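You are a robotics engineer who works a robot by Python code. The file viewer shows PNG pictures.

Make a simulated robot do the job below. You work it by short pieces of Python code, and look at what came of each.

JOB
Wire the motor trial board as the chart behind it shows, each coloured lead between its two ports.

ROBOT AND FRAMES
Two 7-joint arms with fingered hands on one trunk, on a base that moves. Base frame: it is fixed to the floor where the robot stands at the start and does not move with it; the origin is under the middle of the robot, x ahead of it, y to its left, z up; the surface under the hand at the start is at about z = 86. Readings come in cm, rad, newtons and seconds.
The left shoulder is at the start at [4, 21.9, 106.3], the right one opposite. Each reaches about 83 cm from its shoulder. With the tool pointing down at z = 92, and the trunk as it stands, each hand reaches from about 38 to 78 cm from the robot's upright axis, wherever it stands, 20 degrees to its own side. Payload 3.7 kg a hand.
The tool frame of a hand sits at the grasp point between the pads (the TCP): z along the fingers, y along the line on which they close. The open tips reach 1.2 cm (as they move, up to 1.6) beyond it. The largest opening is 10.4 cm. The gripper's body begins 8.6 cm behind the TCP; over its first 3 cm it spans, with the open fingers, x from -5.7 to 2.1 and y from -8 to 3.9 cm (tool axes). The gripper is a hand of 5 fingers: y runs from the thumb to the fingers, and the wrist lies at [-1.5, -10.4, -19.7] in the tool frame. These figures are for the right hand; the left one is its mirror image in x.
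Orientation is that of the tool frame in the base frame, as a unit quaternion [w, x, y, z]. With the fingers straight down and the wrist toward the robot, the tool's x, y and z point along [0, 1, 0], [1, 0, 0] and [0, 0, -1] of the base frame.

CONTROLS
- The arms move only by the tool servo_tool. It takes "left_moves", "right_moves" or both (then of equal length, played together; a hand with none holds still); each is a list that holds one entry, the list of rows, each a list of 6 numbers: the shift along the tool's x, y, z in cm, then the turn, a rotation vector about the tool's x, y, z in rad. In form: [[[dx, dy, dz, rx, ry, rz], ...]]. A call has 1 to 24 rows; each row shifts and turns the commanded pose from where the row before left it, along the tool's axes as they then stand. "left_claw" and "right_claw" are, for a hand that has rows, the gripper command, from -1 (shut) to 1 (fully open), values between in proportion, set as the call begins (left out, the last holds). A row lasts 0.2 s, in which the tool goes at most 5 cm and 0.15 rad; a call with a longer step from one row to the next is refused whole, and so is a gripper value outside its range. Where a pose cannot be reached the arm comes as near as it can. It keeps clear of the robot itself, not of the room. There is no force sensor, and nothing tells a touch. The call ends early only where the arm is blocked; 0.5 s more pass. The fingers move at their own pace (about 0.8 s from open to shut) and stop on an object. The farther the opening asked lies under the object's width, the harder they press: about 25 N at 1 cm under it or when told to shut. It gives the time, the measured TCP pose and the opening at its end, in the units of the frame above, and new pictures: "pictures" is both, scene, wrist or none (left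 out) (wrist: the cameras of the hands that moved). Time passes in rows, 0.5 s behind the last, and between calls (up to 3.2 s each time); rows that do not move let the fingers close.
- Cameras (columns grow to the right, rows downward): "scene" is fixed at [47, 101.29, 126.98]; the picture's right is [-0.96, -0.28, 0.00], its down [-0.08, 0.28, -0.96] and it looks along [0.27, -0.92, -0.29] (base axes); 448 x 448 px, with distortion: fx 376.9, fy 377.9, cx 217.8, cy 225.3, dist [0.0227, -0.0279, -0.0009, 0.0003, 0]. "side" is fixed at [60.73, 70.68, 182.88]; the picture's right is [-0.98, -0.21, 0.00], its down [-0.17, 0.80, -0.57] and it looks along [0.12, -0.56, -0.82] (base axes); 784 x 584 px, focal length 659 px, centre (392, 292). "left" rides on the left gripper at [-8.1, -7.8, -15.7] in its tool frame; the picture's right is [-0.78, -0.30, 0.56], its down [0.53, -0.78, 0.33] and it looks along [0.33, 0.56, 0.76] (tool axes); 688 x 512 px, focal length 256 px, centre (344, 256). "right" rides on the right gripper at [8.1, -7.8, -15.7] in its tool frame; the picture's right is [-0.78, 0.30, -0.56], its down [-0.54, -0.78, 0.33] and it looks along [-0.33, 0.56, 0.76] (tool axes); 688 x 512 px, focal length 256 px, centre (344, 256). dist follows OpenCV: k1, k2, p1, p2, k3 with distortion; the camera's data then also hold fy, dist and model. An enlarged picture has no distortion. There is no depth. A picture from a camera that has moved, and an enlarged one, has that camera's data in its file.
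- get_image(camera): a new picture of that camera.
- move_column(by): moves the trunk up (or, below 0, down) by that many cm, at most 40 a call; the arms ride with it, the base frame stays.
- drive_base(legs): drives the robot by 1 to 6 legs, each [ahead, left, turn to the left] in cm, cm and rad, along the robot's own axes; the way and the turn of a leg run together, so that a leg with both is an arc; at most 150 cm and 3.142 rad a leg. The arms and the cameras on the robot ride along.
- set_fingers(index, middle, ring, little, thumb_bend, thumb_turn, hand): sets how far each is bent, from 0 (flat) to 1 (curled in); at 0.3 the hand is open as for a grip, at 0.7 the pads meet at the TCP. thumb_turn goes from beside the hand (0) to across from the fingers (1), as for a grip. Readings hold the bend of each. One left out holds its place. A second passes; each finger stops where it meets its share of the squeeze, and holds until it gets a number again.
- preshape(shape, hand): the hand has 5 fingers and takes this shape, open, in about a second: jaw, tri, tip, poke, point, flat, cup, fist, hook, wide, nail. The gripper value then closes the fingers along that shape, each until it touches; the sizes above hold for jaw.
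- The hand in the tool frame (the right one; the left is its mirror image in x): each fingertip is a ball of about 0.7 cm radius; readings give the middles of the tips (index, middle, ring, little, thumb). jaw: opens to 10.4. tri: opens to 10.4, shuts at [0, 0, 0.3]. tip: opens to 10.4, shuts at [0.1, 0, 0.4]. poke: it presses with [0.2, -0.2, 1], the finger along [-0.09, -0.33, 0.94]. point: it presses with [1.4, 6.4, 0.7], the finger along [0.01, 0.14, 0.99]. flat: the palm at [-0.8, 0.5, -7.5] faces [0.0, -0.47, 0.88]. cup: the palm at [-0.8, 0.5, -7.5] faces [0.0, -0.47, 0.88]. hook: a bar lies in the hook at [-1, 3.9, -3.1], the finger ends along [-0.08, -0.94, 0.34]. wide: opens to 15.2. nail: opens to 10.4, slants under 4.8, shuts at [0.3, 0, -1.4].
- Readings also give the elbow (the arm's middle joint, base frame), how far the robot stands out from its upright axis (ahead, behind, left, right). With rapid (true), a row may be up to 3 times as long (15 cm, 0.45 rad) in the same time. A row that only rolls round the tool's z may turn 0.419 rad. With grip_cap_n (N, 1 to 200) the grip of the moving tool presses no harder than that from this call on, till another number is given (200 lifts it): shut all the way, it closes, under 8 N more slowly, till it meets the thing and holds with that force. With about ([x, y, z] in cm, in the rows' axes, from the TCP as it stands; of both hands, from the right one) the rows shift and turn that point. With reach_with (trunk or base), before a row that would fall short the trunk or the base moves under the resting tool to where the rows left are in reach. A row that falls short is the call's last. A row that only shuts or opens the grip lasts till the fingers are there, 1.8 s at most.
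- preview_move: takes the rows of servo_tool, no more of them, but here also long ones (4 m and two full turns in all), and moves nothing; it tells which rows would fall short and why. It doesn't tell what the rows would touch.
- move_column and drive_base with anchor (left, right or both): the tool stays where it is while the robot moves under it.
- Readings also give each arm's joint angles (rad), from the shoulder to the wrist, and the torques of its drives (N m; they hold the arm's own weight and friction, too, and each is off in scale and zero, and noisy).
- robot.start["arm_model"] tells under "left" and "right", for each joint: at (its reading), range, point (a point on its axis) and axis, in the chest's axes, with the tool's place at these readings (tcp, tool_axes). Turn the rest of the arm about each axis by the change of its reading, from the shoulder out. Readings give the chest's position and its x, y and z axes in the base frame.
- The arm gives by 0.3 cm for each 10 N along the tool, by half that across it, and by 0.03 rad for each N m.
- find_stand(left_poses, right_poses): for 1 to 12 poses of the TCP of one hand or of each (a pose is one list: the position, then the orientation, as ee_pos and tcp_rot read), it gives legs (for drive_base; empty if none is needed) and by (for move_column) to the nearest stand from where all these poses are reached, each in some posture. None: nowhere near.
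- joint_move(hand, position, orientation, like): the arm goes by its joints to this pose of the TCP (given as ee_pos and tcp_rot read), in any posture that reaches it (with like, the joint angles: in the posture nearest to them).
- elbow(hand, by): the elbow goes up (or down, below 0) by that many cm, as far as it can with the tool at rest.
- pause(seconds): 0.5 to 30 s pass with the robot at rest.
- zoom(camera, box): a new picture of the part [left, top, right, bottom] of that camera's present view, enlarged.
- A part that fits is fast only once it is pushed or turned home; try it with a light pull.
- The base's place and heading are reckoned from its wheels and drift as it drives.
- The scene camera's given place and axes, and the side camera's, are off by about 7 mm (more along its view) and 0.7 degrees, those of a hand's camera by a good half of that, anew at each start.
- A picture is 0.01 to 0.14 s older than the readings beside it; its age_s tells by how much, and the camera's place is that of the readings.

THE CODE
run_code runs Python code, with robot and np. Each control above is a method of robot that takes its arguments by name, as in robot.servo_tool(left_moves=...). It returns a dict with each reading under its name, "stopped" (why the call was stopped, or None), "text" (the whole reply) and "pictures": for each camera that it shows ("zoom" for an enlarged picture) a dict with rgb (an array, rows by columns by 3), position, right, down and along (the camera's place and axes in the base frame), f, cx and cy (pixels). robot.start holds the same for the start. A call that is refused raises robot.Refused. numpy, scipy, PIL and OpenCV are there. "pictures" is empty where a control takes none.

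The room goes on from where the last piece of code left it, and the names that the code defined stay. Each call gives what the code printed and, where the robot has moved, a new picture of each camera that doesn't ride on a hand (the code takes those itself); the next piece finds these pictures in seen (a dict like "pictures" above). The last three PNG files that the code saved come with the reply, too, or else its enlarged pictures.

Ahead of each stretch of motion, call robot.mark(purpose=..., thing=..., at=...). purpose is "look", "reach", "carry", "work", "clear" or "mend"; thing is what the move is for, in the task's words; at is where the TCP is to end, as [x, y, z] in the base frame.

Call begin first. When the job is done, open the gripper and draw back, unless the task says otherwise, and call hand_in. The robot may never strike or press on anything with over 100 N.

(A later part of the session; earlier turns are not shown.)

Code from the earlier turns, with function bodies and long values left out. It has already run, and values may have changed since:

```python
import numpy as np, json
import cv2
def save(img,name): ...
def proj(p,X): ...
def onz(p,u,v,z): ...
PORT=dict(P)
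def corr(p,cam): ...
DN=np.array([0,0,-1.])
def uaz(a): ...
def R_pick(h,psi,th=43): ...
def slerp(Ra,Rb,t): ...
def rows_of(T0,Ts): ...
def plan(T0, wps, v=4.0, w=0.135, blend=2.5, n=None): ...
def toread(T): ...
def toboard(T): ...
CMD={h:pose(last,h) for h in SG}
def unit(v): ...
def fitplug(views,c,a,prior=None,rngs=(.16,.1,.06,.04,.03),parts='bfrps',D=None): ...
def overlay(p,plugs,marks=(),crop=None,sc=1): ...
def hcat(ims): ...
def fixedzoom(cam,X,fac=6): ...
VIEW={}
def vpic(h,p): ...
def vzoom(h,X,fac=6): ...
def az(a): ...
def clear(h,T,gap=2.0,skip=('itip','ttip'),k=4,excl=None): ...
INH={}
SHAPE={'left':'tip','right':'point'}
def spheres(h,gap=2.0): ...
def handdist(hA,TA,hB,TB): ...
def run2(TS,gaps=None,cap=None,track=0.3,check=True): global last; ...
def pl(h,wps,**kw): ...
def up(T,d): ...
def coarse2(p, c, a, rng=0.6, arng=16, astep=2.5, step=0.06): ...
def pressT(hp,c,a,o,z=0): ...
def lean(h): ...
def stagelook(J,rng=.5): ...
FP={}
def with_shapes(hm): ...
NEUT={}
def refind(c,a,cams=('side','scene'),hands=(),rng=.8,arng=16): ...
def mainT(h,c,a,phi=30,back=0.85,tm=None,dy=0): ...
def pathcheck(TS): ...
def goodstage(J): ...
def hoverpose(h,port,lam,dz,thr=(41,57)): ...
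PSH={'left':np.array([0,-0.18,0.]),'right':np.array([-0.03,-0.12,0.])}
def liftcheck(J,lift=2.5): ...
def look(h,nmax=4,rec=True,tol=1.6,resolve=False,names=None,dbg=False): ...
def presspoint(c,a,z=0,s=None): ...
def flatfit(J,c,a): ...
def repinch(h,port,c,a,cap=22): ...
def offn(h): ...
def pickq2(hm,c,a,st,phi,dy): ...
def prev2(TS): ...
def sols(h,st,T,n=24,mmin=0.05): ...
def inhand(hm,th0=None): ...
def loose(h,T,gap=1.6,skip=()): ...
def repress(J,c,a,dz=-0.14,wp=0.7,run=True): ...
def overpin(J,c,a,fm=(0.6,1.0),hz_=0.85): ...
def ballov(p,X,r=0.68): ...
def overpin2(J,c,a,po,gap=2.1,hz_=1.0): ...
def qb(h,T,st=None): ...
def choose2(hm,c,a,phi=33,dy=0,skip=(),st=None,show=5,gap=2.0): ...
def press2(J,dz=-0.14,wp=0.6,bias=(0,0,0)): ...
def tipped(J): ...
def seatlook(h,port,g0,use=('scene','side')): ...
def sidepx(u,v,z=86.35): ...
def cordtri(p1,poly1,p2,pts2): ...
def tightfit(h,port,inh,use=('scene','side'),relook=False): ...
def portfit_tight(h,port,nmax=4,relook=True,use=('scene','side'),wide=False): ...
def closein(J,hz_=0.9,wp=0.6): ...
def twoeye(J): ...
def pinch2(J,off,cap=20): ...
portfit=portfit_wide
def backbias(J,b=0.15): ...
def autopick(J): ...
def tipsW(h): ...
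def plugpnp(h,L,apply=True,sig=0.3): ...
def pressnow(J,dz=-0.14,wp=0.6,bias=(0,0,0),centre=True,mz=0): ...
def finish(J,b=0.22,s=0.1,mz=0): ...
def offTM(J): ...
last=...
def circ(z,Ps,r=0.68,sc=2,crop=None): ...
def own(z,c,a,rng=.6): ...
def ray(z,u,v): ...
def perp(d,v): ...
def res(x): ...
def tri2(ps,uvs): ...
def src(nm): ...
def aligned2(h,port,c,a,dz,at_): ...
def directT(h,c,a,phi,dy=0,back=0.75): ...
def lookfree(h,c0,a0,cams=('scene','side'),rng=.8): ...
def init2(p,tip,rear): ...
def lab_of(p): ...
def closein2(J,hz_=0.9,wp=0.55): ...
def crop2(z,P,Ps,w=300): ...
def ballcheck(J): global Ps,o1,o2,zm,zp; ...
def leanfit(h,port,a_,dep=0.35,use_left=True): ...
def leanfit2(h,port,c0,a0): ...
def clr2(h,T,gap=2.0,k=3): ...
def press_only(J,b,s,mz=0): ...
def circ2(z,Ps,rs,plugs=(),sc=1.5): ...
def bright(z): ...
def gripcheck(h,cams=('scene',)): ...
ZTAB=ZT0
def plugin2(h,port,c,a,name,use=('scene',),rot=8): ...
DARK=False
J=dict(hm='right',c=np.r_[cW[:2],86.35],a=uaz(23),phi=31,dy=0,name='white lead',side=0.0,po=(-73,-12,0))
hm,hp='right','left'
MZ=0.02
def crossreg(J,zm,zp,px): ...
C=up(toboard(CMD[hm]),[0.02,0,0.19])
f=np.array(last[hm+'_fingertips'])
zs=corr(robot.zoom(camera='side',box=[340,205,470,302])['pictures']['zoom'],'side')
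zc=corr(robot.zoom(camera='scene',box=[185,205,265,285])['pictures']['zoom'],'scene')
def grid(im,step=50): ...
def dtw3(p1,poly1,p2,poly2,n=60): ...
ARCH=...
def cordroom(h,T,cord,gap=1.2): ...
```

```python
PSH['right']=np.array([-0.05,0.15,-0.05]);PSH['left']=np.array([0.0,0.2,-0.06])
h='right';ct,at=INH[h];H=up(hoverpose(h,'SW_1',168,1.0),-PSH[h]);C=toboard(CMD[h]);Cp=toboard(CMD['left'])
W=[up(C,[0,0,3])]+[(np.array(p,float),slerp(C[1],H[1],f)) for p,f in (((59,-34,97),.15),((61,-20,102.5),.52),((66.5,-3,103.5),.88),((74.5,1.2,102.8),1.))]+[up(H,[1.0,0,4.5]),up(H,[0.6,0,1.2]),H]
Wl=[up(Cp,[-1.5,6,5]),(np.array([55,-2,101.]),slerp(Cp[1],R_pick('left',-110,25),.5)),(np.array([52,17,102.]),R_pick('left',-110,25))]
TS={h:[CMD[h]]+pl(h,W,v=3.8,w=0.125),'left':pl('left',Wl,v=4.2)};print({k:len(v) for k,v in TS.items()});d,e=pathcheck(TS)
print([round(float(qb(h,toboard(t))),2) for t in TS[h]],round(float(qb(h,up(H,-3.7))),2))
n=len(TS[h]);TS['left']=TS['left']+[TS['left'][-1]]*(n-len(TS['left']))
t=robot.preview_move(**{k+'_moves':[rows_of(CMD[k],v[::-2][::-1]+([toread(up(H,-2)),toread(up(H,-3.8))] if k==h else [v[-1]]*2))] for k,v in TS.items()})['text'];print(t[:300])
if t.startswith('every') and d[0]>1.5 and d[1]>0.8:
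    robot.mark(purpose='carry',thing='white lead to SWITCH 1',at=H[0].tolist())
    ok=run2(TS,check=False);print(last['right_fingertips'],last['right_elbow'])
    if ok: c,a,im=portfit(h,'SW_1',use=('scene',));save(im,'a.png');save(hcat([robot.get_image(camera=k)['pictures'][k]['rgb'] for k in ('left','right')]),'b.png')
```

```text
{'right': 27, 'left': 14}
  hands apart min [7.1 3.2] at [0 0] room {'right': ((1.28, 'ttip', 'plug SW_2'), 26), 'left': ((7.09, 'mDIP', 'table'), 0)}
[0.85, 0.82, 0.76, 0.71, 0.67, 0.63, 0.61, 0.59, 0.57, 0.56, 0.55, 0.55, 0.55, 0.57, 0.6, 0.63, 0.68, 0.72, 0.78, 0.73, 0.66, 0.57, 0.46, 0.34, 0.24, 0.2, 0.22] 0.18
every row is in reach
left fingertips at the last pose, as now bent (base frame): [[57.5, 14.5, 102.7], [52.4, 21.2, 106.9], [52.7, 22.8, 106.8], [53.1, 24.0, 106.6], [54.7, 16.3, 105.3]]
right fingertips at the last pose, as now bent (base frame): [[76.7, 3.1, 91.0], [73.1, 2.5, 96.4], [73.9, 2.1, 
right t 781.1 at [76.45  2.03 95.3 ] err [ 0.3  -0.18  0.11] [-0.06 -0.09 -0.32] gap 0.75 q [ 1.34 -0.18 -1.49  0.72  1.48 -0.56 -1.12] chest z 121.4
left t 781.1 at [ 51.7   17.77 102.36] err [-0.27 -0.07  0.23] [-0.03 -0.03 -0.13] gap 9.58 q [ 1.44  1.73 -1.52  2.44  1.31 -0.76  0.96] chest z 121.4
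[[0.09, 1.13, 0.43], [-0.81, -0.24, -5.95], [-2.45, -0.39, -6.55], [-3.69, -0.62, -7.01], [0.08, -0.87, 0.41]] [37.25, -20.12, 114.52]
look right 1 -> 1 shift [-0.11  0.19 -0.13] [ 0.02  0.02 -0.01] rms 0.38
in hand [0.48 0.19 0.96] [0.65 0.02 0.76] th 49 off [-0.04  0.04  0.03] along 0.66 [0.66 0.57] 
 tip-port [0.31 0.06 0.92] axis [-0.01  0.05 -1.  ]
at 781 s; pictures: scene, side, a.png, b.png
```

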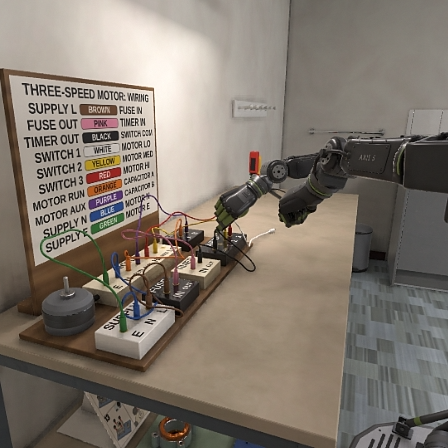

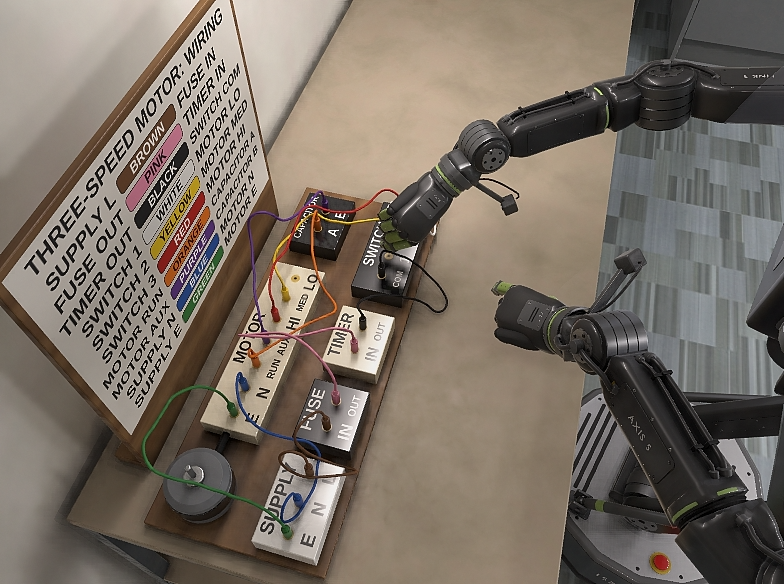

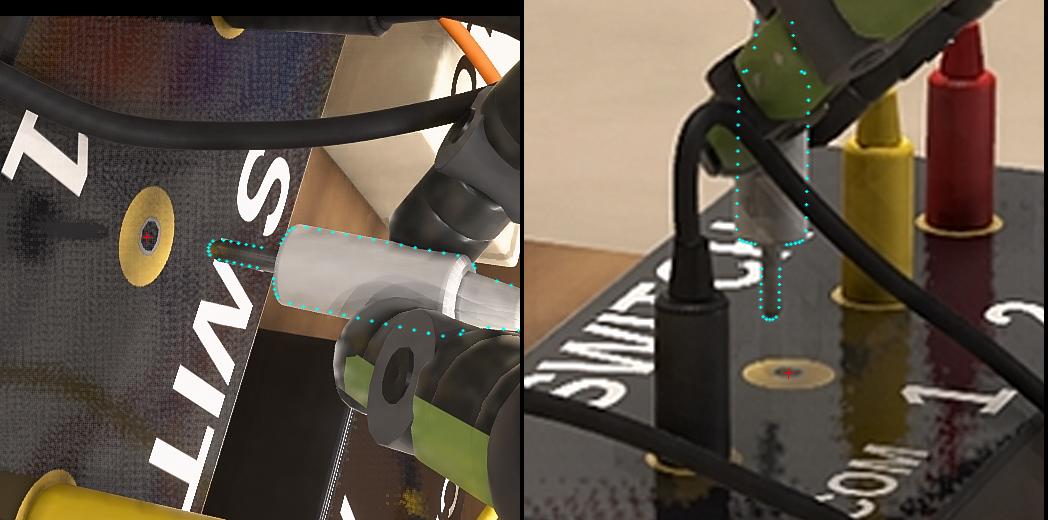

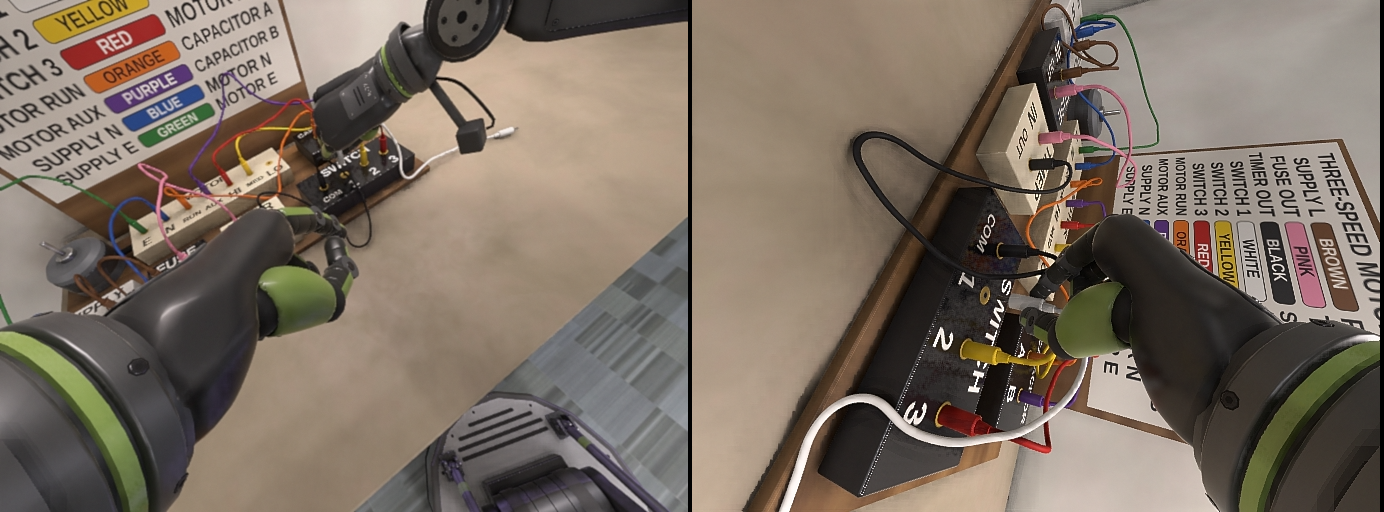

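```python
PSH['right']=np.array([-0.11,0.19,-0.13])
ok,c,a=plugin2(h,'SW_1',c,a,'white lead')
```

```text
right t 781.7 at [76.12  2.09 94.59] err [ 0.18 -0.01  0.09] [ 0.07 -0.03 -0.17] gap 0.75 q [ 1.33 -0.17 -1.5   0.74  1.46 -0.55 -1.1 ] chest z 121.4
look right 0 -> 1 shift [-0.13  0.13 -0.18] [-0.    0.01 -0.01] rms 0.27
in hand [0.49 0.17 0.91] [0.65 0.03 0.76] th 50 off [-0.    0.02  0.  ] along 0.64 [0.69 0.62] 
 tip-port [-0.01  0.02  0.27] axis [ 0.    0.04 -1.  ]
right t 782.3 at [76.01  2.07 93.79] err [ 0.07 -0.02  0.01] [ 0.17 -0.04 -0.13] gap 0.73 q [ 1.31 -0.17 -1.5   0.74  1.46 -0.54 -1.11] chest z 121.4
look right 0 -> 1 shift [-0.08  0.21 -0.07] [-0.01 -0.01  0.01] rms 0.26
in hand [0.43 0.17 0.91] [0.63 0.   0.78] th 51 off [-0.08  0.06  0.06] along 0.69 [0.59 0.51] 
 tip-port [ 0.   -0.01 -0.4 ] axis [ 0.02  0.02 -1.  ]
right t 783.5 at [76.06  2.14 92.84] err [0.08 0.09 0.55] [ 0.35 -0.43 -0.06] gap 0.78 q [ 1.28 -0.18 -1.49  0.71  1.47 -0.52 -1.16] chest z 121.4
look right 0 -> 1 shift [-0.06  0.14 -0.05] [-0.02 -0.01  0.  ] rms 0.36
  gap 0.12 top leans [0.9 1.3] [0.66 0.64] off [-0.03 -0.02  0.  ] along 0.57 read-cmd [0.08 0.09 0.55] fgap 0.78 | others [(np.float64(0.12), np.float64(0.66)), (np.float64(-0.03), np.float64(0.7)), (np.float64(0.13), np.float64(0.64)), (np.float64(0.16), np.float64(0.64)), (np.float64(0.43), np.float64(0.39)), (np.float64(0.55), np.float64(0.32)), (np.float64(0.81), np.float64(0.27))]
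right t 784.2 at [75.99  2.01 92.48] err [0.08 0.1  1.04] [ 0.46 -0.84 -0.14] gap 0.8 q [ 1.27 -0.19 -1.48  0.7   1.47 -0.51 -1.17] chest z 121.41
look right 0 -> 1 shift [-0.12  0.26 -0.11] [ 0.   -0.    0.01] rms 0.26
  gap 0.03 top leans [0.6 0.8] [0.61 0.57] off [ 0.07  0.01 -0.  ] along 0.44 read-cmd [0.08 0.1  1.04] fgap 0.8 | others [(np.float64(0.03), np.float64(0.61)), (np.float64(0.02), np.float64(0.57)), (np.float64(0.04), np.float64(0.61)), (np.float64(0.21), np.float64(0.43)), (np.float64(0.42), np.float64(0.3)), (np.float64(0.56), np.float64(0.32)), (np.float64(0.77), np.float64(0.3))]
  force [-10.93  -2.22  19.77]
right t 785.1 at [75.88  2.06 92.74] err [-0.04  0.03 -0.27] [ 0.1   0.29 -0.18] gap 0.78 q [ 1.29 -0.18 -1.49  0.72  1.45 -0.53 -1.13] chest z 121.39
look right 0 -> 1 shift [-0.13  0.23 -0.16] [0.01 0.01 0.  ] rms 0.19
  gap 0.03 top leans [-0.3 -0.5] [0.66 0.5 ] off [0.08 0.03 0.  ] along 0.54 read-cmd [-0.04  0.03 -0.27] fgap 0.78 | others [(np.float64(0.03), np.float64(0.64)), (np.float64(0.03), np.float64(0.66)), (np.float64(0.04), np.float64(0.57)), (np.float64(0.31), np.float64(0.39)), (np.float64(0.33), np.float64(0.36)), (np.float64(0.56), np.float64(0.32)), (np.float64(0.78), np.float64(0.27))]
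entered True gap 0.03 ['CAP_B', 'M_AUX', 'M_RUN', 'CAP_A', 'SUP_E', 'M_E', 'SW_2', 'M_MED', 'SUP_N', 'M_N', 'FUSE_IN', 'SUP_L', 'SW_3', 'M_HI', 'TIM_IN', 'FUSE_OUT', 'SW_COM', 'TIM_OUT', 'SW_1']
at 785 s; pictures: scene, side, a.png
```

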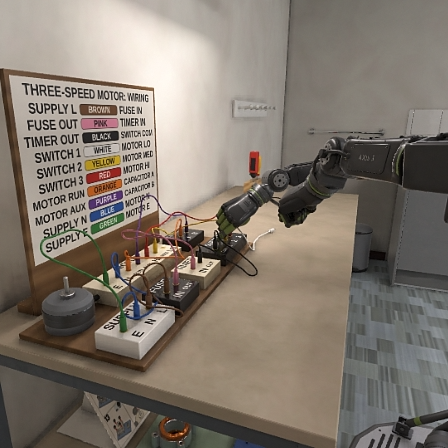

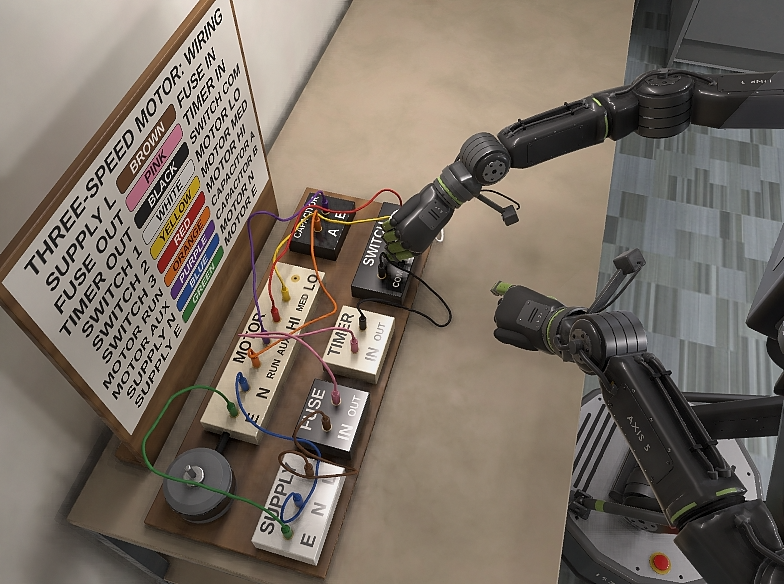

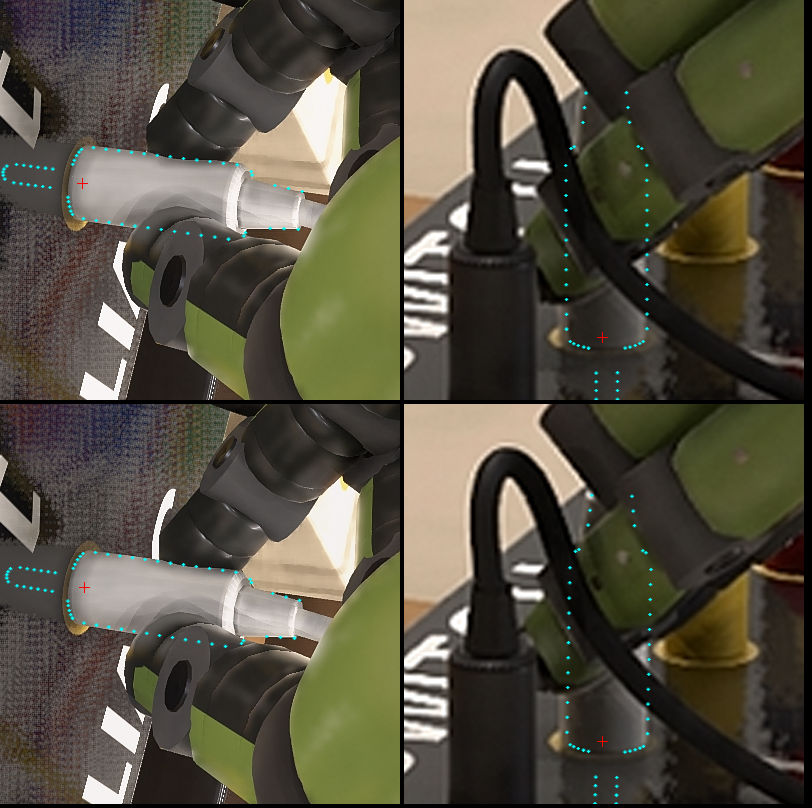

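```python
look('left',3,rec=False);b_=vpic('left',VIEW['left']['b']);save(hcat([robot.get_image(camera=k)['pictures'][k]['rgb'] for k in ('left','right')]),'b.png')
g=onz(b_,507,133,86.35);print(g)
vs=[vzoom('left',g,6),fixedzoom('scene',g)];best=None
for hd in(-95,-110,-125):
    cc,aa=coarse2(vs[0],np.r_[g[:2],86.35],uaz(hd),1.0,14);o=vs[0]['position'];d_=unit(cc-o);cc=o+d_*(86.35-o[2])/d_[2];aa=unit(aa-d_*aa[2]/d_[2])
    r_=fitplug(vs,cc,aa,prior=lambda x,y:[(x[2]-86.36)/0.08,y[2]/0.05],rngs=(.2,.12,.08,.05,.03));print(r_,az(r_[1]))
    if best is None or r_[2].sum()>best[2].sum(): best=r_
save(hcat([overlay(p,[best[:2]],crop=(best[0],220),sc=s) for p,s in zip(vs,(1.5,2))]),'a.png')
cL=np.r_[best[0][:2],86.35];aL=uaz(az(best[1]));FP['white']=[(cL,aL)]
for phi in(30,): choose2('left',cL,aL,phi,0,skip=('white',))
```

```text
look left 1 -> 1 shift [-0.01  0.16 -0.06] [-0.03  0.01 -0.07] rms 0.21
[ 65.69 -29.2   86.35]
(array([ 66.06, -29.26,  86.33]), array([-0.34, -0.94, -0.02]), array([0.62, 0.56])) -109.90752134388764
(array([ 66.06, -29.26,  86.32]), array([-0.34, -0.94, -0.02]), array([0.62, 0.56])) -109.91910134694913
(array([ 66.06, -29.26,  86.32]), array([-0.34, -0.94, -0.02]), array([0.62, 0.56])) -109.88953119238795
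main q 0.40 [(1.69, 'iDIP', 'table')] []
   (np.float64(1.61), (0, -12, 0), 0.94, 1.55, 0.94)
   (np.float64(1.56), (0, -4, 0), 1.0, 1.85, 0.94)
   (np.float64(1.55), (15, -12, 0), 1.05, 1.55, 0.82)
   (np.float64(1.53), (15, -4, 0), 1.01, 1.85, 0.82)
   (np.float64(1.52), (0, -12, 15), 1.05, 0.88, 0.94)
at 785 s; pictures: b.png, a.png
```

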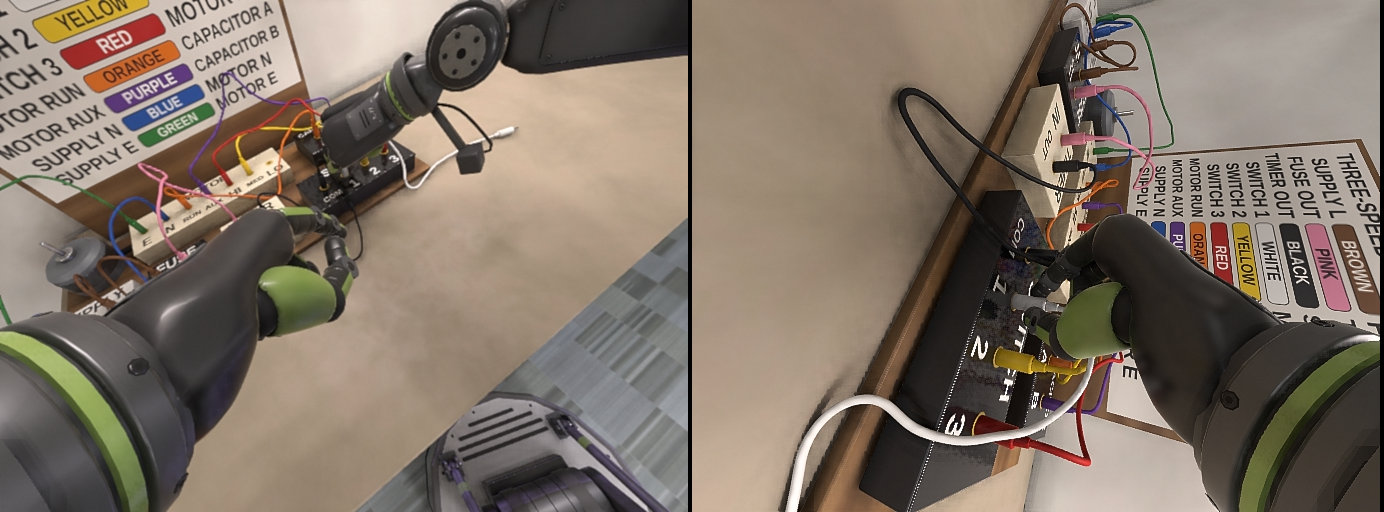

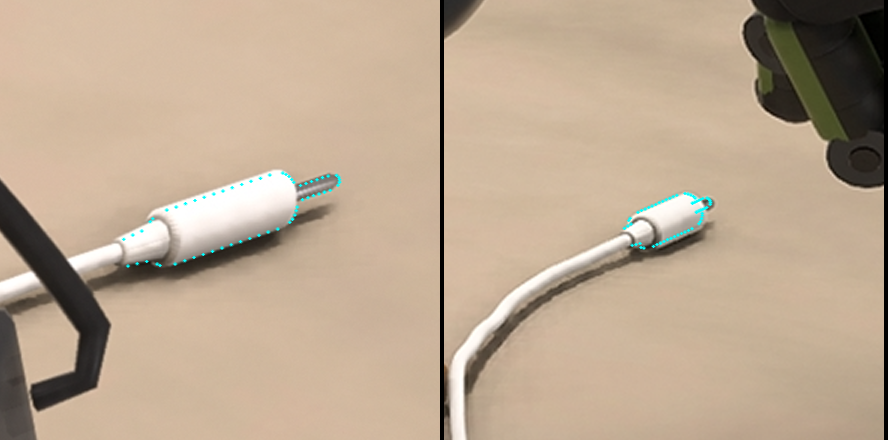

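```python
J=dict(hm='left',c=cL,a=aL,phi=31,dy=0,name='white lead',side=0.0,po=(-5,-12,0));hm,hp='left','right'
Tm=mainT(hm,cL,aL,31);Tp=pressT(hp,cL,aL,J['po']);N=NEUT['right'];l=lean('right');Cl=toboard(CMD['left'])
TpH=up(Tp,-Tp[1][:,1]*[1,1,0]*4.5+[0,-1.5,8]);TmH=up(Tm,[0,3.5,9])
W=[up(N,l*3.5+[0,0,.8]),up(N,l*7+[0,0,4.5]),(np.array([62,-9,101.]),slerp(N[1],Tp[1],.45)),TpH]
A_=[toread(N)]+plan(toread(N),[toread(w) for w in W],v=3.8,blend=1.2)
Wl=[(np.array([60,-6,102.]),slerp(Cl[1],Tm[1],.6)),TmH];delay=8;B_=[CMD['left']]*delay+pl('left',Wl,v=4)
TS={'right':A_,'left':B_};print(len(A_),len(B_));d,e=pathcheck(TS)
sv=dict(SHAPE);with_shapes('left');print('after swap',handdist('left',TmH,'right',TpH));SHAPE.update(sv)
if d[0]>2 and d[1]>2:
    robot.mark(purpose='reach',thing='white lead',at=Tm[0].tolist())
    ok=run2(TS,gaps={'right':1.6},cap=20)
    if ok:
        last=robot.preshape(shape='point',hand='right');last=robot.preshape(shape='tip',hand='left');with_shapes('left');print(last['clock'],last['left_fingertips'],last['right_fingertips'],last['left_shape'],last['right_shape'])
        save(robot.zoom(camera='side',box=[270,100,580,331])['pictures']['zoom']['rgb'],'a.png')
```

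```text
17 21
  hands apart min [8.6 8.1] at [3 3] room {'right': ((-0.27, 'itip', 'plug SW_1'), 0), 'left': ((9.58, 'lPIP', 'SW_3'), 18)}
after swap (np.float64(12.424971262402526), np.float64(7.39636456651322))
right t 790.4 at [ 54.73 -32.85  93.52] err [-0.1  -0.2  -0.14] [0.21 0.   0.  ] gap 1.54 q [ 0.98  0.95 -1.16  1.9   0.65 -0.92  0.81] chest z 121.47
left t 790.4 at [ 66.67 -24.23  96.28] err [ 0.14 -0.08 -0.15] [ 0.13  0.03 -0.09] gap 9.58 q [ 1.37  0.22 -1.53  1.2   0.98 -0.76  1.36] chest z 121.47
792.9 [[-0.15, 5.91, 0.22], [0.9, -0.42, -4.78], [2.5, -0.96, -5.86], [3.58, -0.94, -6.31], [-0.06, -5.59, 0.3]] [[1.4, 6.21, 0.01], [-1.04, -0.66, -5.87], [-2.51, -1.11, -6.18], [-3.63, -0.91, -6.64], [1.73, 3.06, -2.67]] tip point
at 793 s; pictures: scene, side, a.png
```

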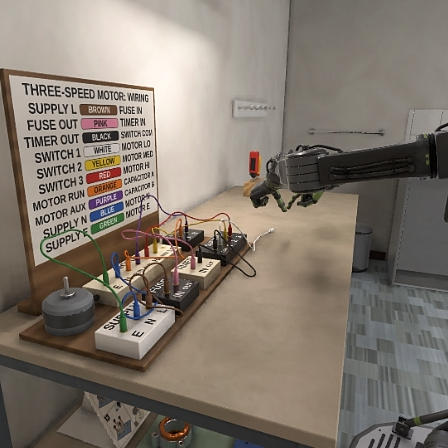

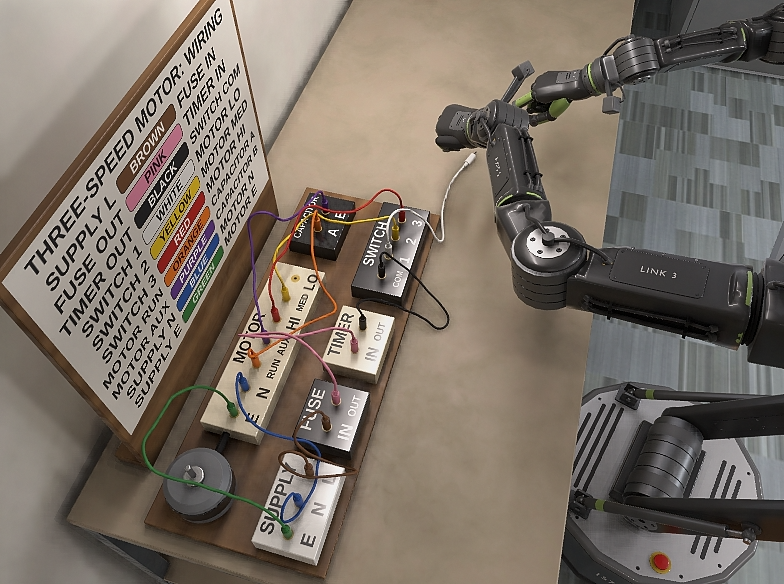

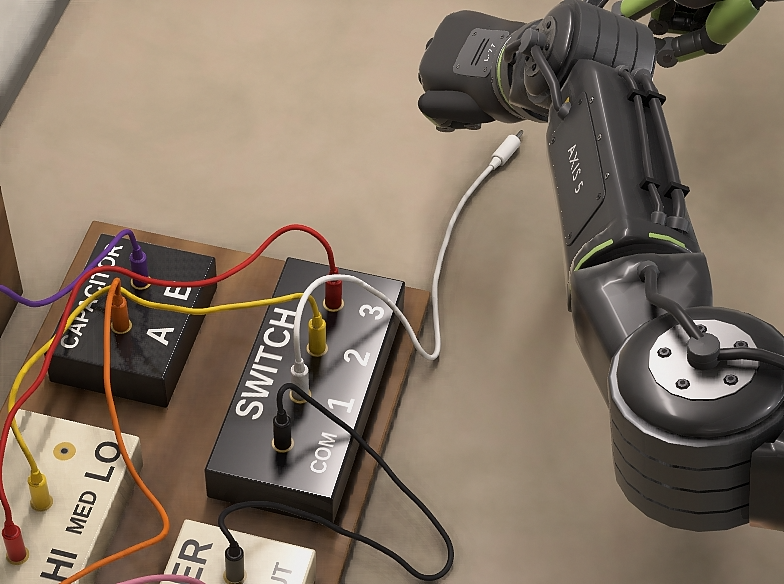

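```python
print(last['clock'],SHAPE,J,PSH,MZ,ZTAB,DARK)
c_,a_,im=refind(cL,aL,cams=('side','scene'),hands=(),rng=.6,arng=10);print(c_,az(a_))
J['c']=np.r_[c_[:2],86.35];J['a']=uaz(az(a_));hm,hp='left','right'
ims=[im]
for k in(hm,hp):
    look(k,2,rec=False);s_,i_=plugpnp(k,[(J['c'],J['a'])]+[(PORT[n]+[0,0,1.35],DN.astype(float)) for n in('SW_3','CAP_A','CAP_B')],apply=False)
Tm=mainT(hm,J['c'],J['a'],31);Tp=pressT(hp,J['c'],J['a'],J['po']);print(qb(hm,Tm),qb(hp,Tp))
W={hm:[up(Tm,[0,.6,5]),up(Tm,1.8)],hp:[up(Tp,-Tp[1][:,1]*[1,1,0]*1.5+[0,-.5,4.5]),up(Tp,1.6)]}
TS={k:pl(k,W[k],n=5) for k in W};d,e=pathcheck(TS)
if np.linalg.norm(c_[:2]-cL[:2])<1.5 and d[0]>1.5 and d[1]>0.8:
    robot.mark(purpose='reach',thing='white lead',at=Tm[0].tolist())
    ok=run2(TS,gaps={hm:2.0},cap=20)
    if ok: stagelook(J,.6);print(goodstage(J))
```

```text
792.9 {'left': 'tip', 'right': 'point'} {'hm': 'left', 'c': array([ 66.06, -29.26,  86.35]), 'a': array([-0.34, -0.94,  0.  ]), 'phi': 31, 'dy': 0, 'name': 'white lead', 'side': 0.0, 'po': (-5, -12, 0)} {'left': array([ 0.  ,  0.2 , -0.06]), 'right': array([-0.11,  0.19, -0.13])} 0.02 85.79958968997717 False
plug [ 65.96 -29.05  86.37] -110.7 -0.01 [0.79 0.9 ]
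[ 65.96 -29.05  86.37] -110.67816739056416
look left 0 -> 0 shift [ 0.    0.2  -0.06] [0. 0. 0.] rms 0.00
left 3 shift [-0.09 -0.07  0.16] +- [0.04 0.03 0.04] res [(0.09, np.float64(0.74)), (0.07, np.float64(0.57)), (0.02, np.float64(0.66))]
look right 0 -> 0 shift [-0.11  0.19 -0.13] [0. 0. 0.] rms 0.00
right 1 shift [0.06 0.09 0.04] +- [0.21 0.06 0.21] res [(0.0, np.float64(0.67))]
0.44317054044044274 0.8929584846981842
  hands apart min [6.8 1.9] at [4 4] room {'left': ((3.48, 'iDIP', 'table'), 4), 'right': ((3.25, 'mDIP', 'table'), 4)}
left t 795.2 at [ 66.68 -27.34  89.38] err [0.22 0.11 0.14] [0.22 0.07 0.  ] gap 1.77 q [ 1.25  0.06 -1.54  0.93  0.95 -0.62  1.28] chest z 121.47
right t 795.2 at [ 59.25 -31.35  87.07] err [ 0.16 -0.05 -0.19] [0.21 0.   0.  ] gap 9.59 q [ 0.91  0.76 -1.19  1.65  0.52 -0.82  0.81] chest z 121.47
look right 0 -> 0 shift [-0.11  0.19 -0.13] [0. 0. 0.] rms 0.00
look left 0 -> 0 shift [ 0.    0.2  -0.06] [0. 0. 0.] rms 0.00
left [ 66.16 -29.12  86.35] -111.9 [0.52]
right [ 66.03 -29.22  86.35] -109.9 [0.67]
True
at 795 s; pictures: scene, side, a.png
```

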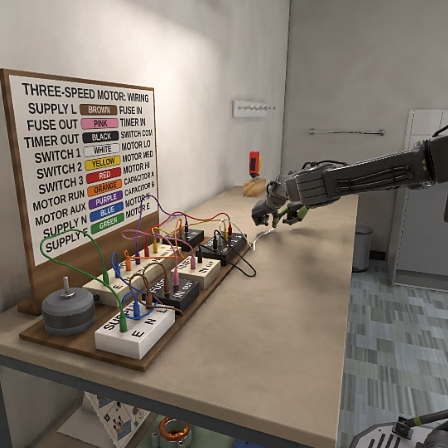

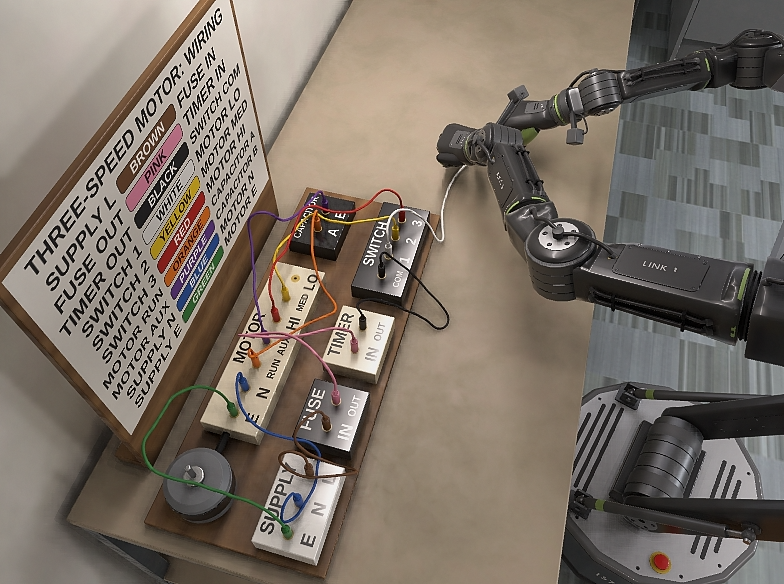

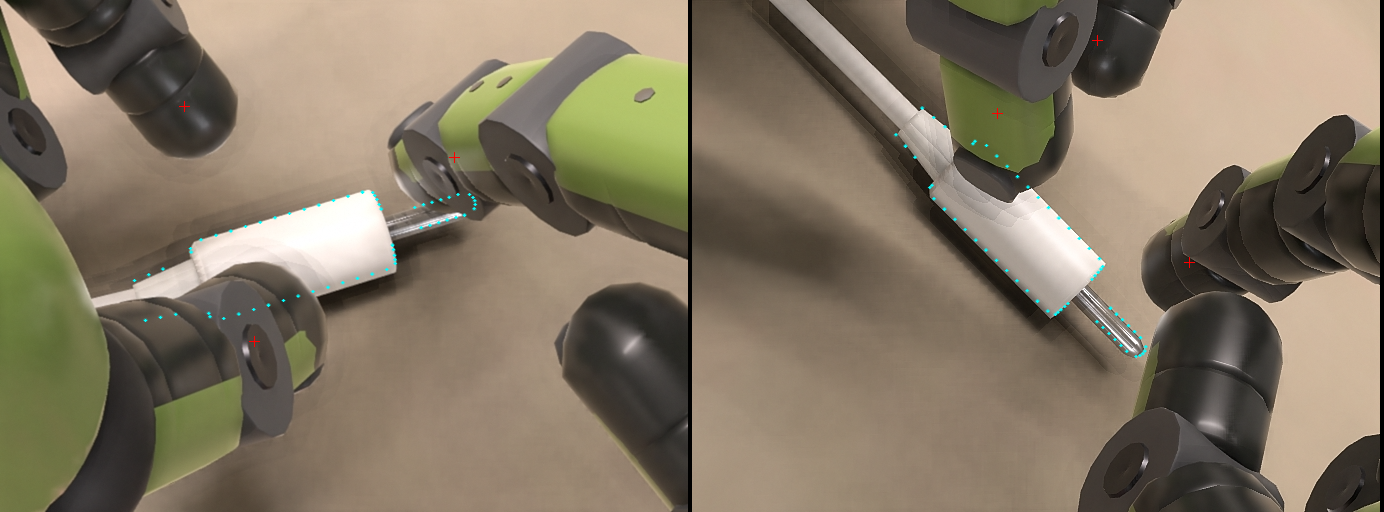

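```python
PSH['left']=np.array([-0.08,0.15,0.05]);look(hm,1,rec=False);flatfit(J,*J['fit'][hm][:2]);MZ=-0.02
ok=closein(J,wp=0.6);print(ok)
cm,am,_=J['fit'][hm];Ps=[tipsW(hp)[0],tipsW(hm)[0],tipsW(hm)[4]];print(Ps)
zm=vzoom(hm,cm+am*.7,6);zp=vzoom(hp,cm+am*.7,6);print([np.round(proj(z,P)*2) for z in(zm,zp) for P in Ps])
save(circ2(bright(zm),Ps,(.68,.68,.8),sc=2),'b.png');save(circ2(bright(zp),Ps,(.68,.68,.8),sc=2),'c.png')
```

```text
look left 0 -> 0 shift [-0.08  0.15  0.05] [0. 0. 0.] rms 0.00
left [ 66.12 -29.2   86.35] -111.9 [0.54]
right [ 66.03 -29.28  86.35] -111.1 [0.69]
left t 797.0 at [ 66.61 -27.93  87.44] err [ 0.04 -0.07  0.09] [-0.05  0.38  0.06] gap 1.87 q [ 1.22  0.02 -1.54  0.85  0.99 -0.56  1.19] chest z 121.47
right t 797.0 at [ 59.15 -31.63  86.73] err [ 0.11 -0.08 -0.02] [0.15 0.   0.  ] gap 9.59 q [ 0.91  0.76 -1.19  1.64  0.52 -0.81  0.8 ] chest z 121.47
look right 0 -> 0 shift [-0.11  0.19 -0.13] [0. 0. 0.] rms 0.00
look left 0 -> 0 shift [-0.08  0.15  0.05] [0. 0. 0.] rms 0.00
left [ 66.12 -29.11  86.36] -111.1 [0.64]
right [ 65.92 -29.02  86.35] -111.8 [0.52]
press point - tip [array([ 0.04, -0.06, -0.93]), array([-0.18,  0.04, -0.93])]
True
[array([ 65.21, -31.29,  87.72]), array([ 67.8 , -29.35,  86.82]), array([ 64.67, -27.96,  86.96])]
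[array([945., 352.]), array([452., 321.]), array([598., 799.]), array([959., 573.]), array([720., 286.]), array([509., 444.])]
at 797 s; pictures: scene, side, a.png, b.png, c.png
```

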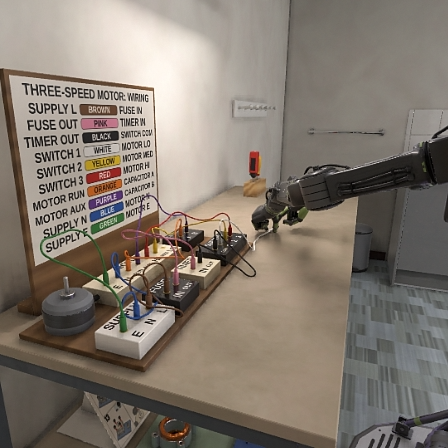

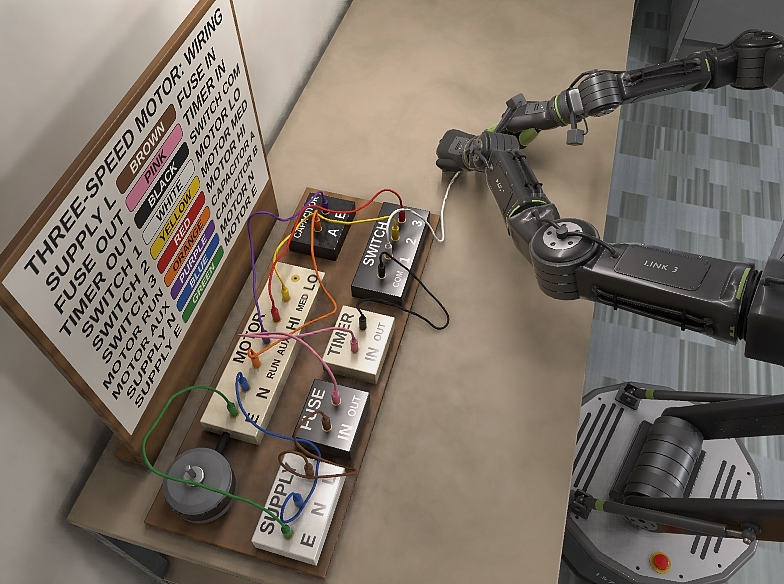

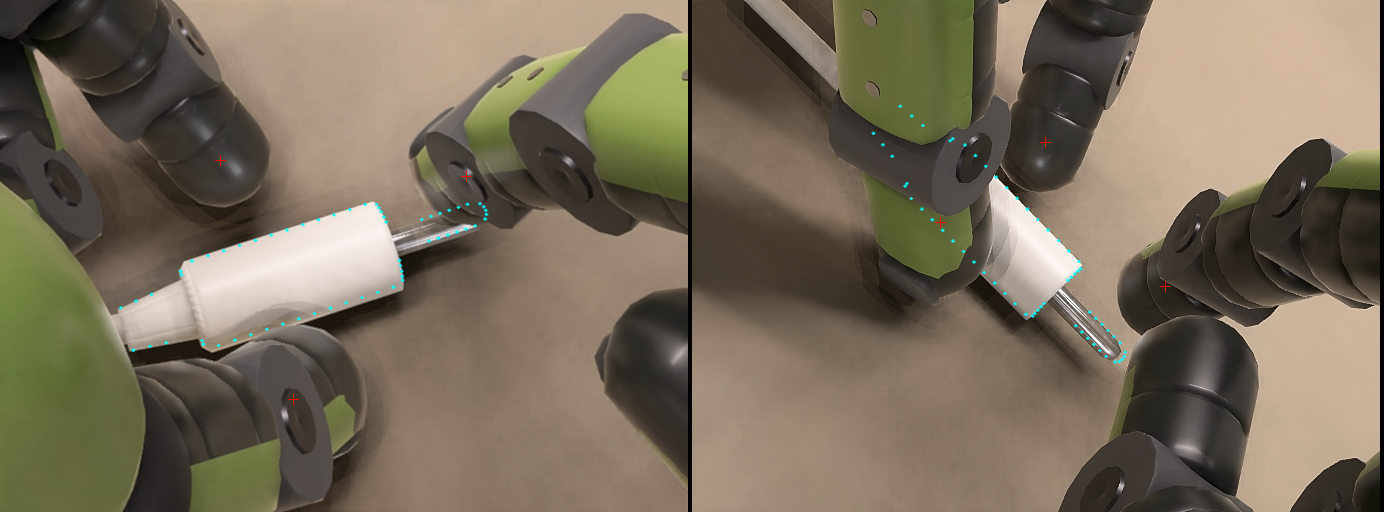

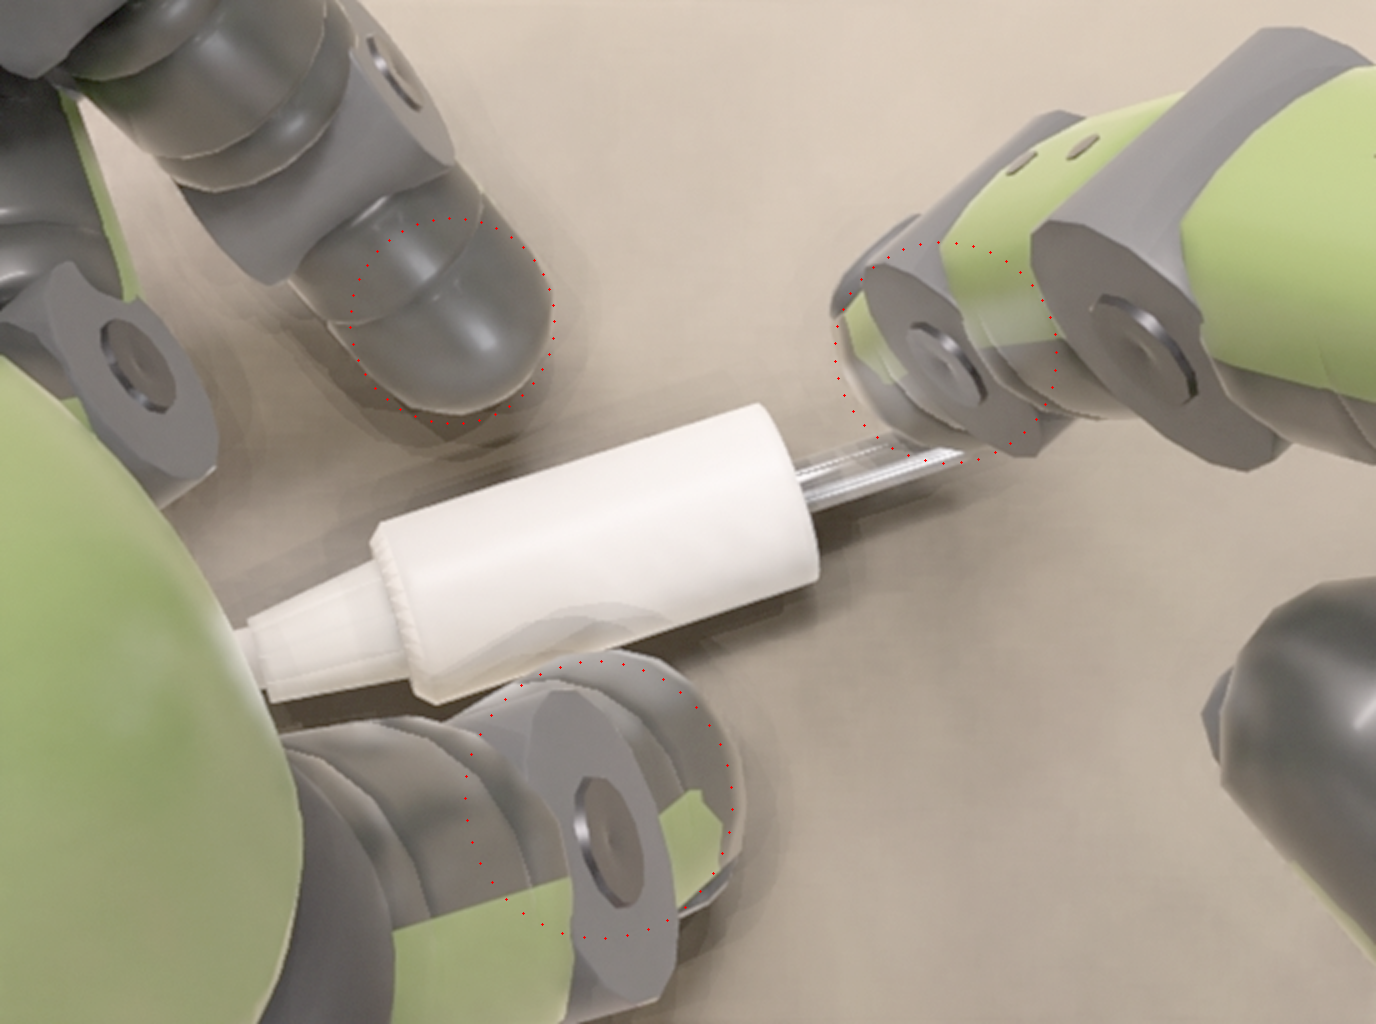

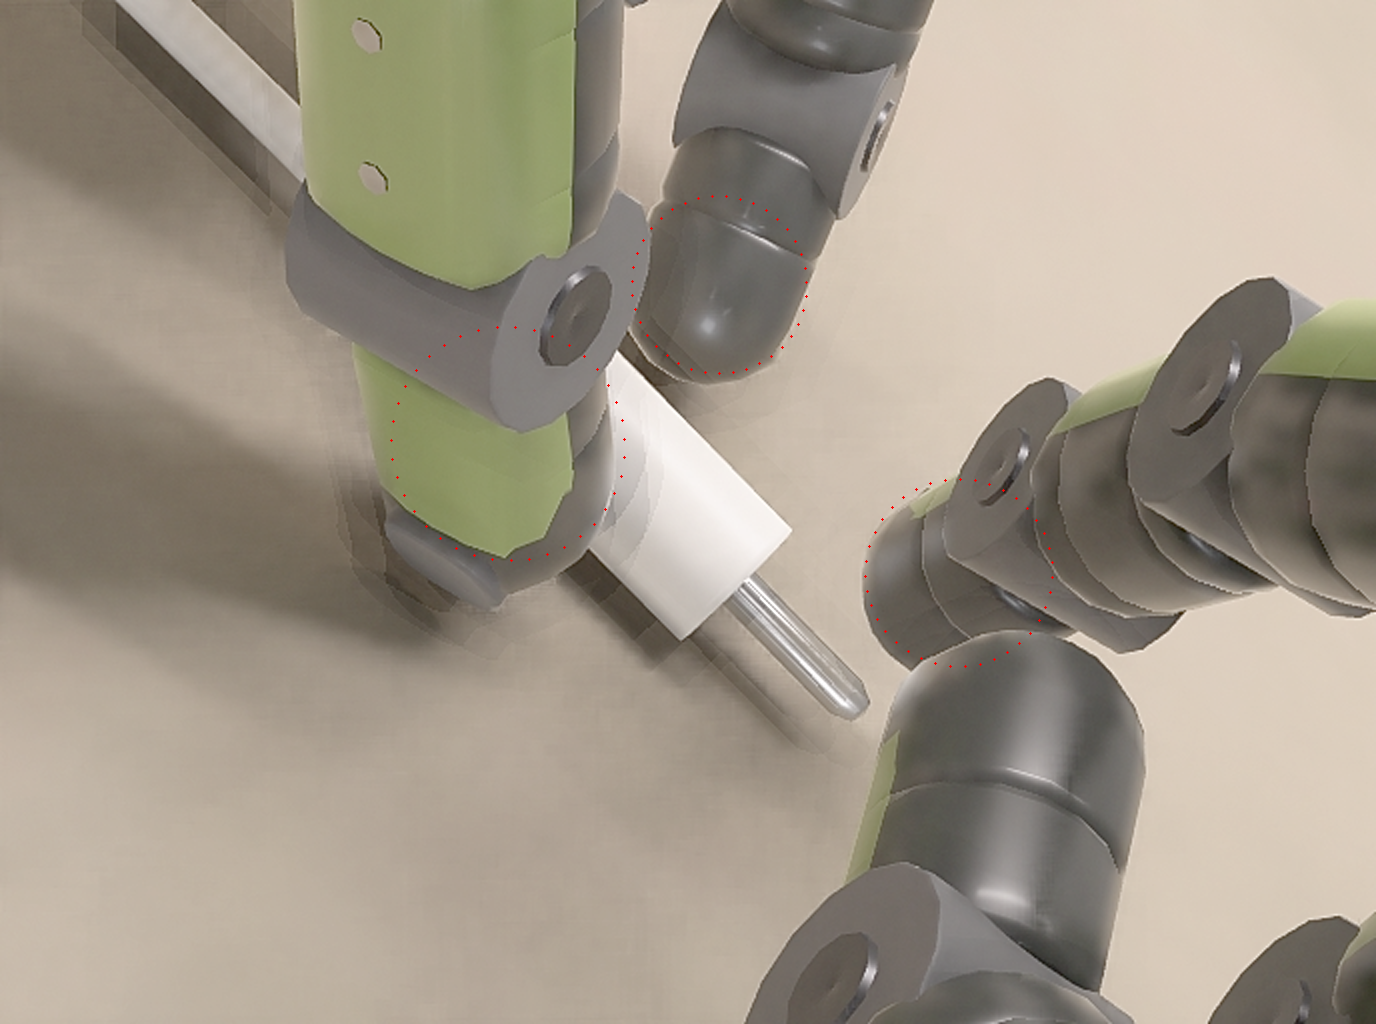

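```python
x=crossreg(J,zm,zp,dict(L=((948,337),(956,581)),I=((449,310),(716,295)),T=((607,790),(497,466))))
PSH[hm]=PSH[hm]+x[0];PSH[hp]=PSH[hp]+x[1];look(hm,1,rec=False);look(hp,1,rec=False);flatfit(J,cm,am)
e=[presspoint(*J['fit'][k][:2])-tipsW(hp)[0] for k in (hm,hp)];print(e,'ball - reading',x[3]-tipsW(hp)[0])
if np.linalg.norm(e[0]-e[1])<0.25: nose,off=press_only(J,0.10,0.04,mz=0.0)
```

```text
[[ -0.     0.    -0.03]
 [  0.07  -0.02   0.11]
 [ 65.56 -30.5   86.36]
 [ 65.25 -31.32  87.8 ]
 [ 67.84 -29.38  86.84]
 [ 64.67 -28.01  86.92]] rms 0.24
press point - ball [-0.01 -0.01 -1.01]
look left 0 -> 0 shift [-0.08  0.15  0.02] [0. 0. 0.] rms 0.00
look right 0 -> 0 shift [-0.04  0.17 -0.02] [0. 0. 0.] rms 0.00
left [ 66.11 -29.1   86.36] -110.9 [0.64]
right [ 66.11 -29.1   86.36] -111.5 [0.54]
[array([-0.03, -0.02, -1.03]), array([-0.05, -0.02, -1.03])] ball - reading [-0.03 -0.01 -0.03]
presser by [-0.15 -0.03 -1.17] main by [0.09 0.08 0.06]
right t 798.2 at [ 58.91 -31.65  85.55] err [ 0.01 -0.07 -0.03] [ 0.14 -0.16  0.  ] gap 9.59 q [ 0.9   0.76 -1.22  1.63  0.5  -0.78  0.83] chest z 121.26
look right 0 -> 0 shift [-0.04  0.17 -0.02] [0. 0. 0.] rms 0.00
look left 0 -> 0 shift [-0.08  0.15  0.02] [0. 0. 0.] rms 0.00
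plug [ 66.05 -29.29  86.72] az -109.7 [0.57] | axis - tips [ 0.04 -0.02  0.02] along 0.69 yaw 2.1 presser [-0.34 -0.03  0.59]
[ 66.06 -29.3   86.7 ] az -110.1 nose 15.6 [0.66 0.68] axis-tips [ 0.06 -0.02 -0.01] along 0.69
nose 22.3 az -106.8 [array([0.48]), array([0.39])] planes 33 deg apart axis - tips [-0.05 -0.06  0.17] along 0.63
offTM [ 0.07 -0.03  0.02] [[-0.03, 1.66, 0.43], [0.85, -0.29, -4.69], [2.56, -0.71, -5.49], [3.63, -0.79, -6.22], [0.0, -1.76, 0.24]]
at 798 s; pictures: scene, side, a.png
```

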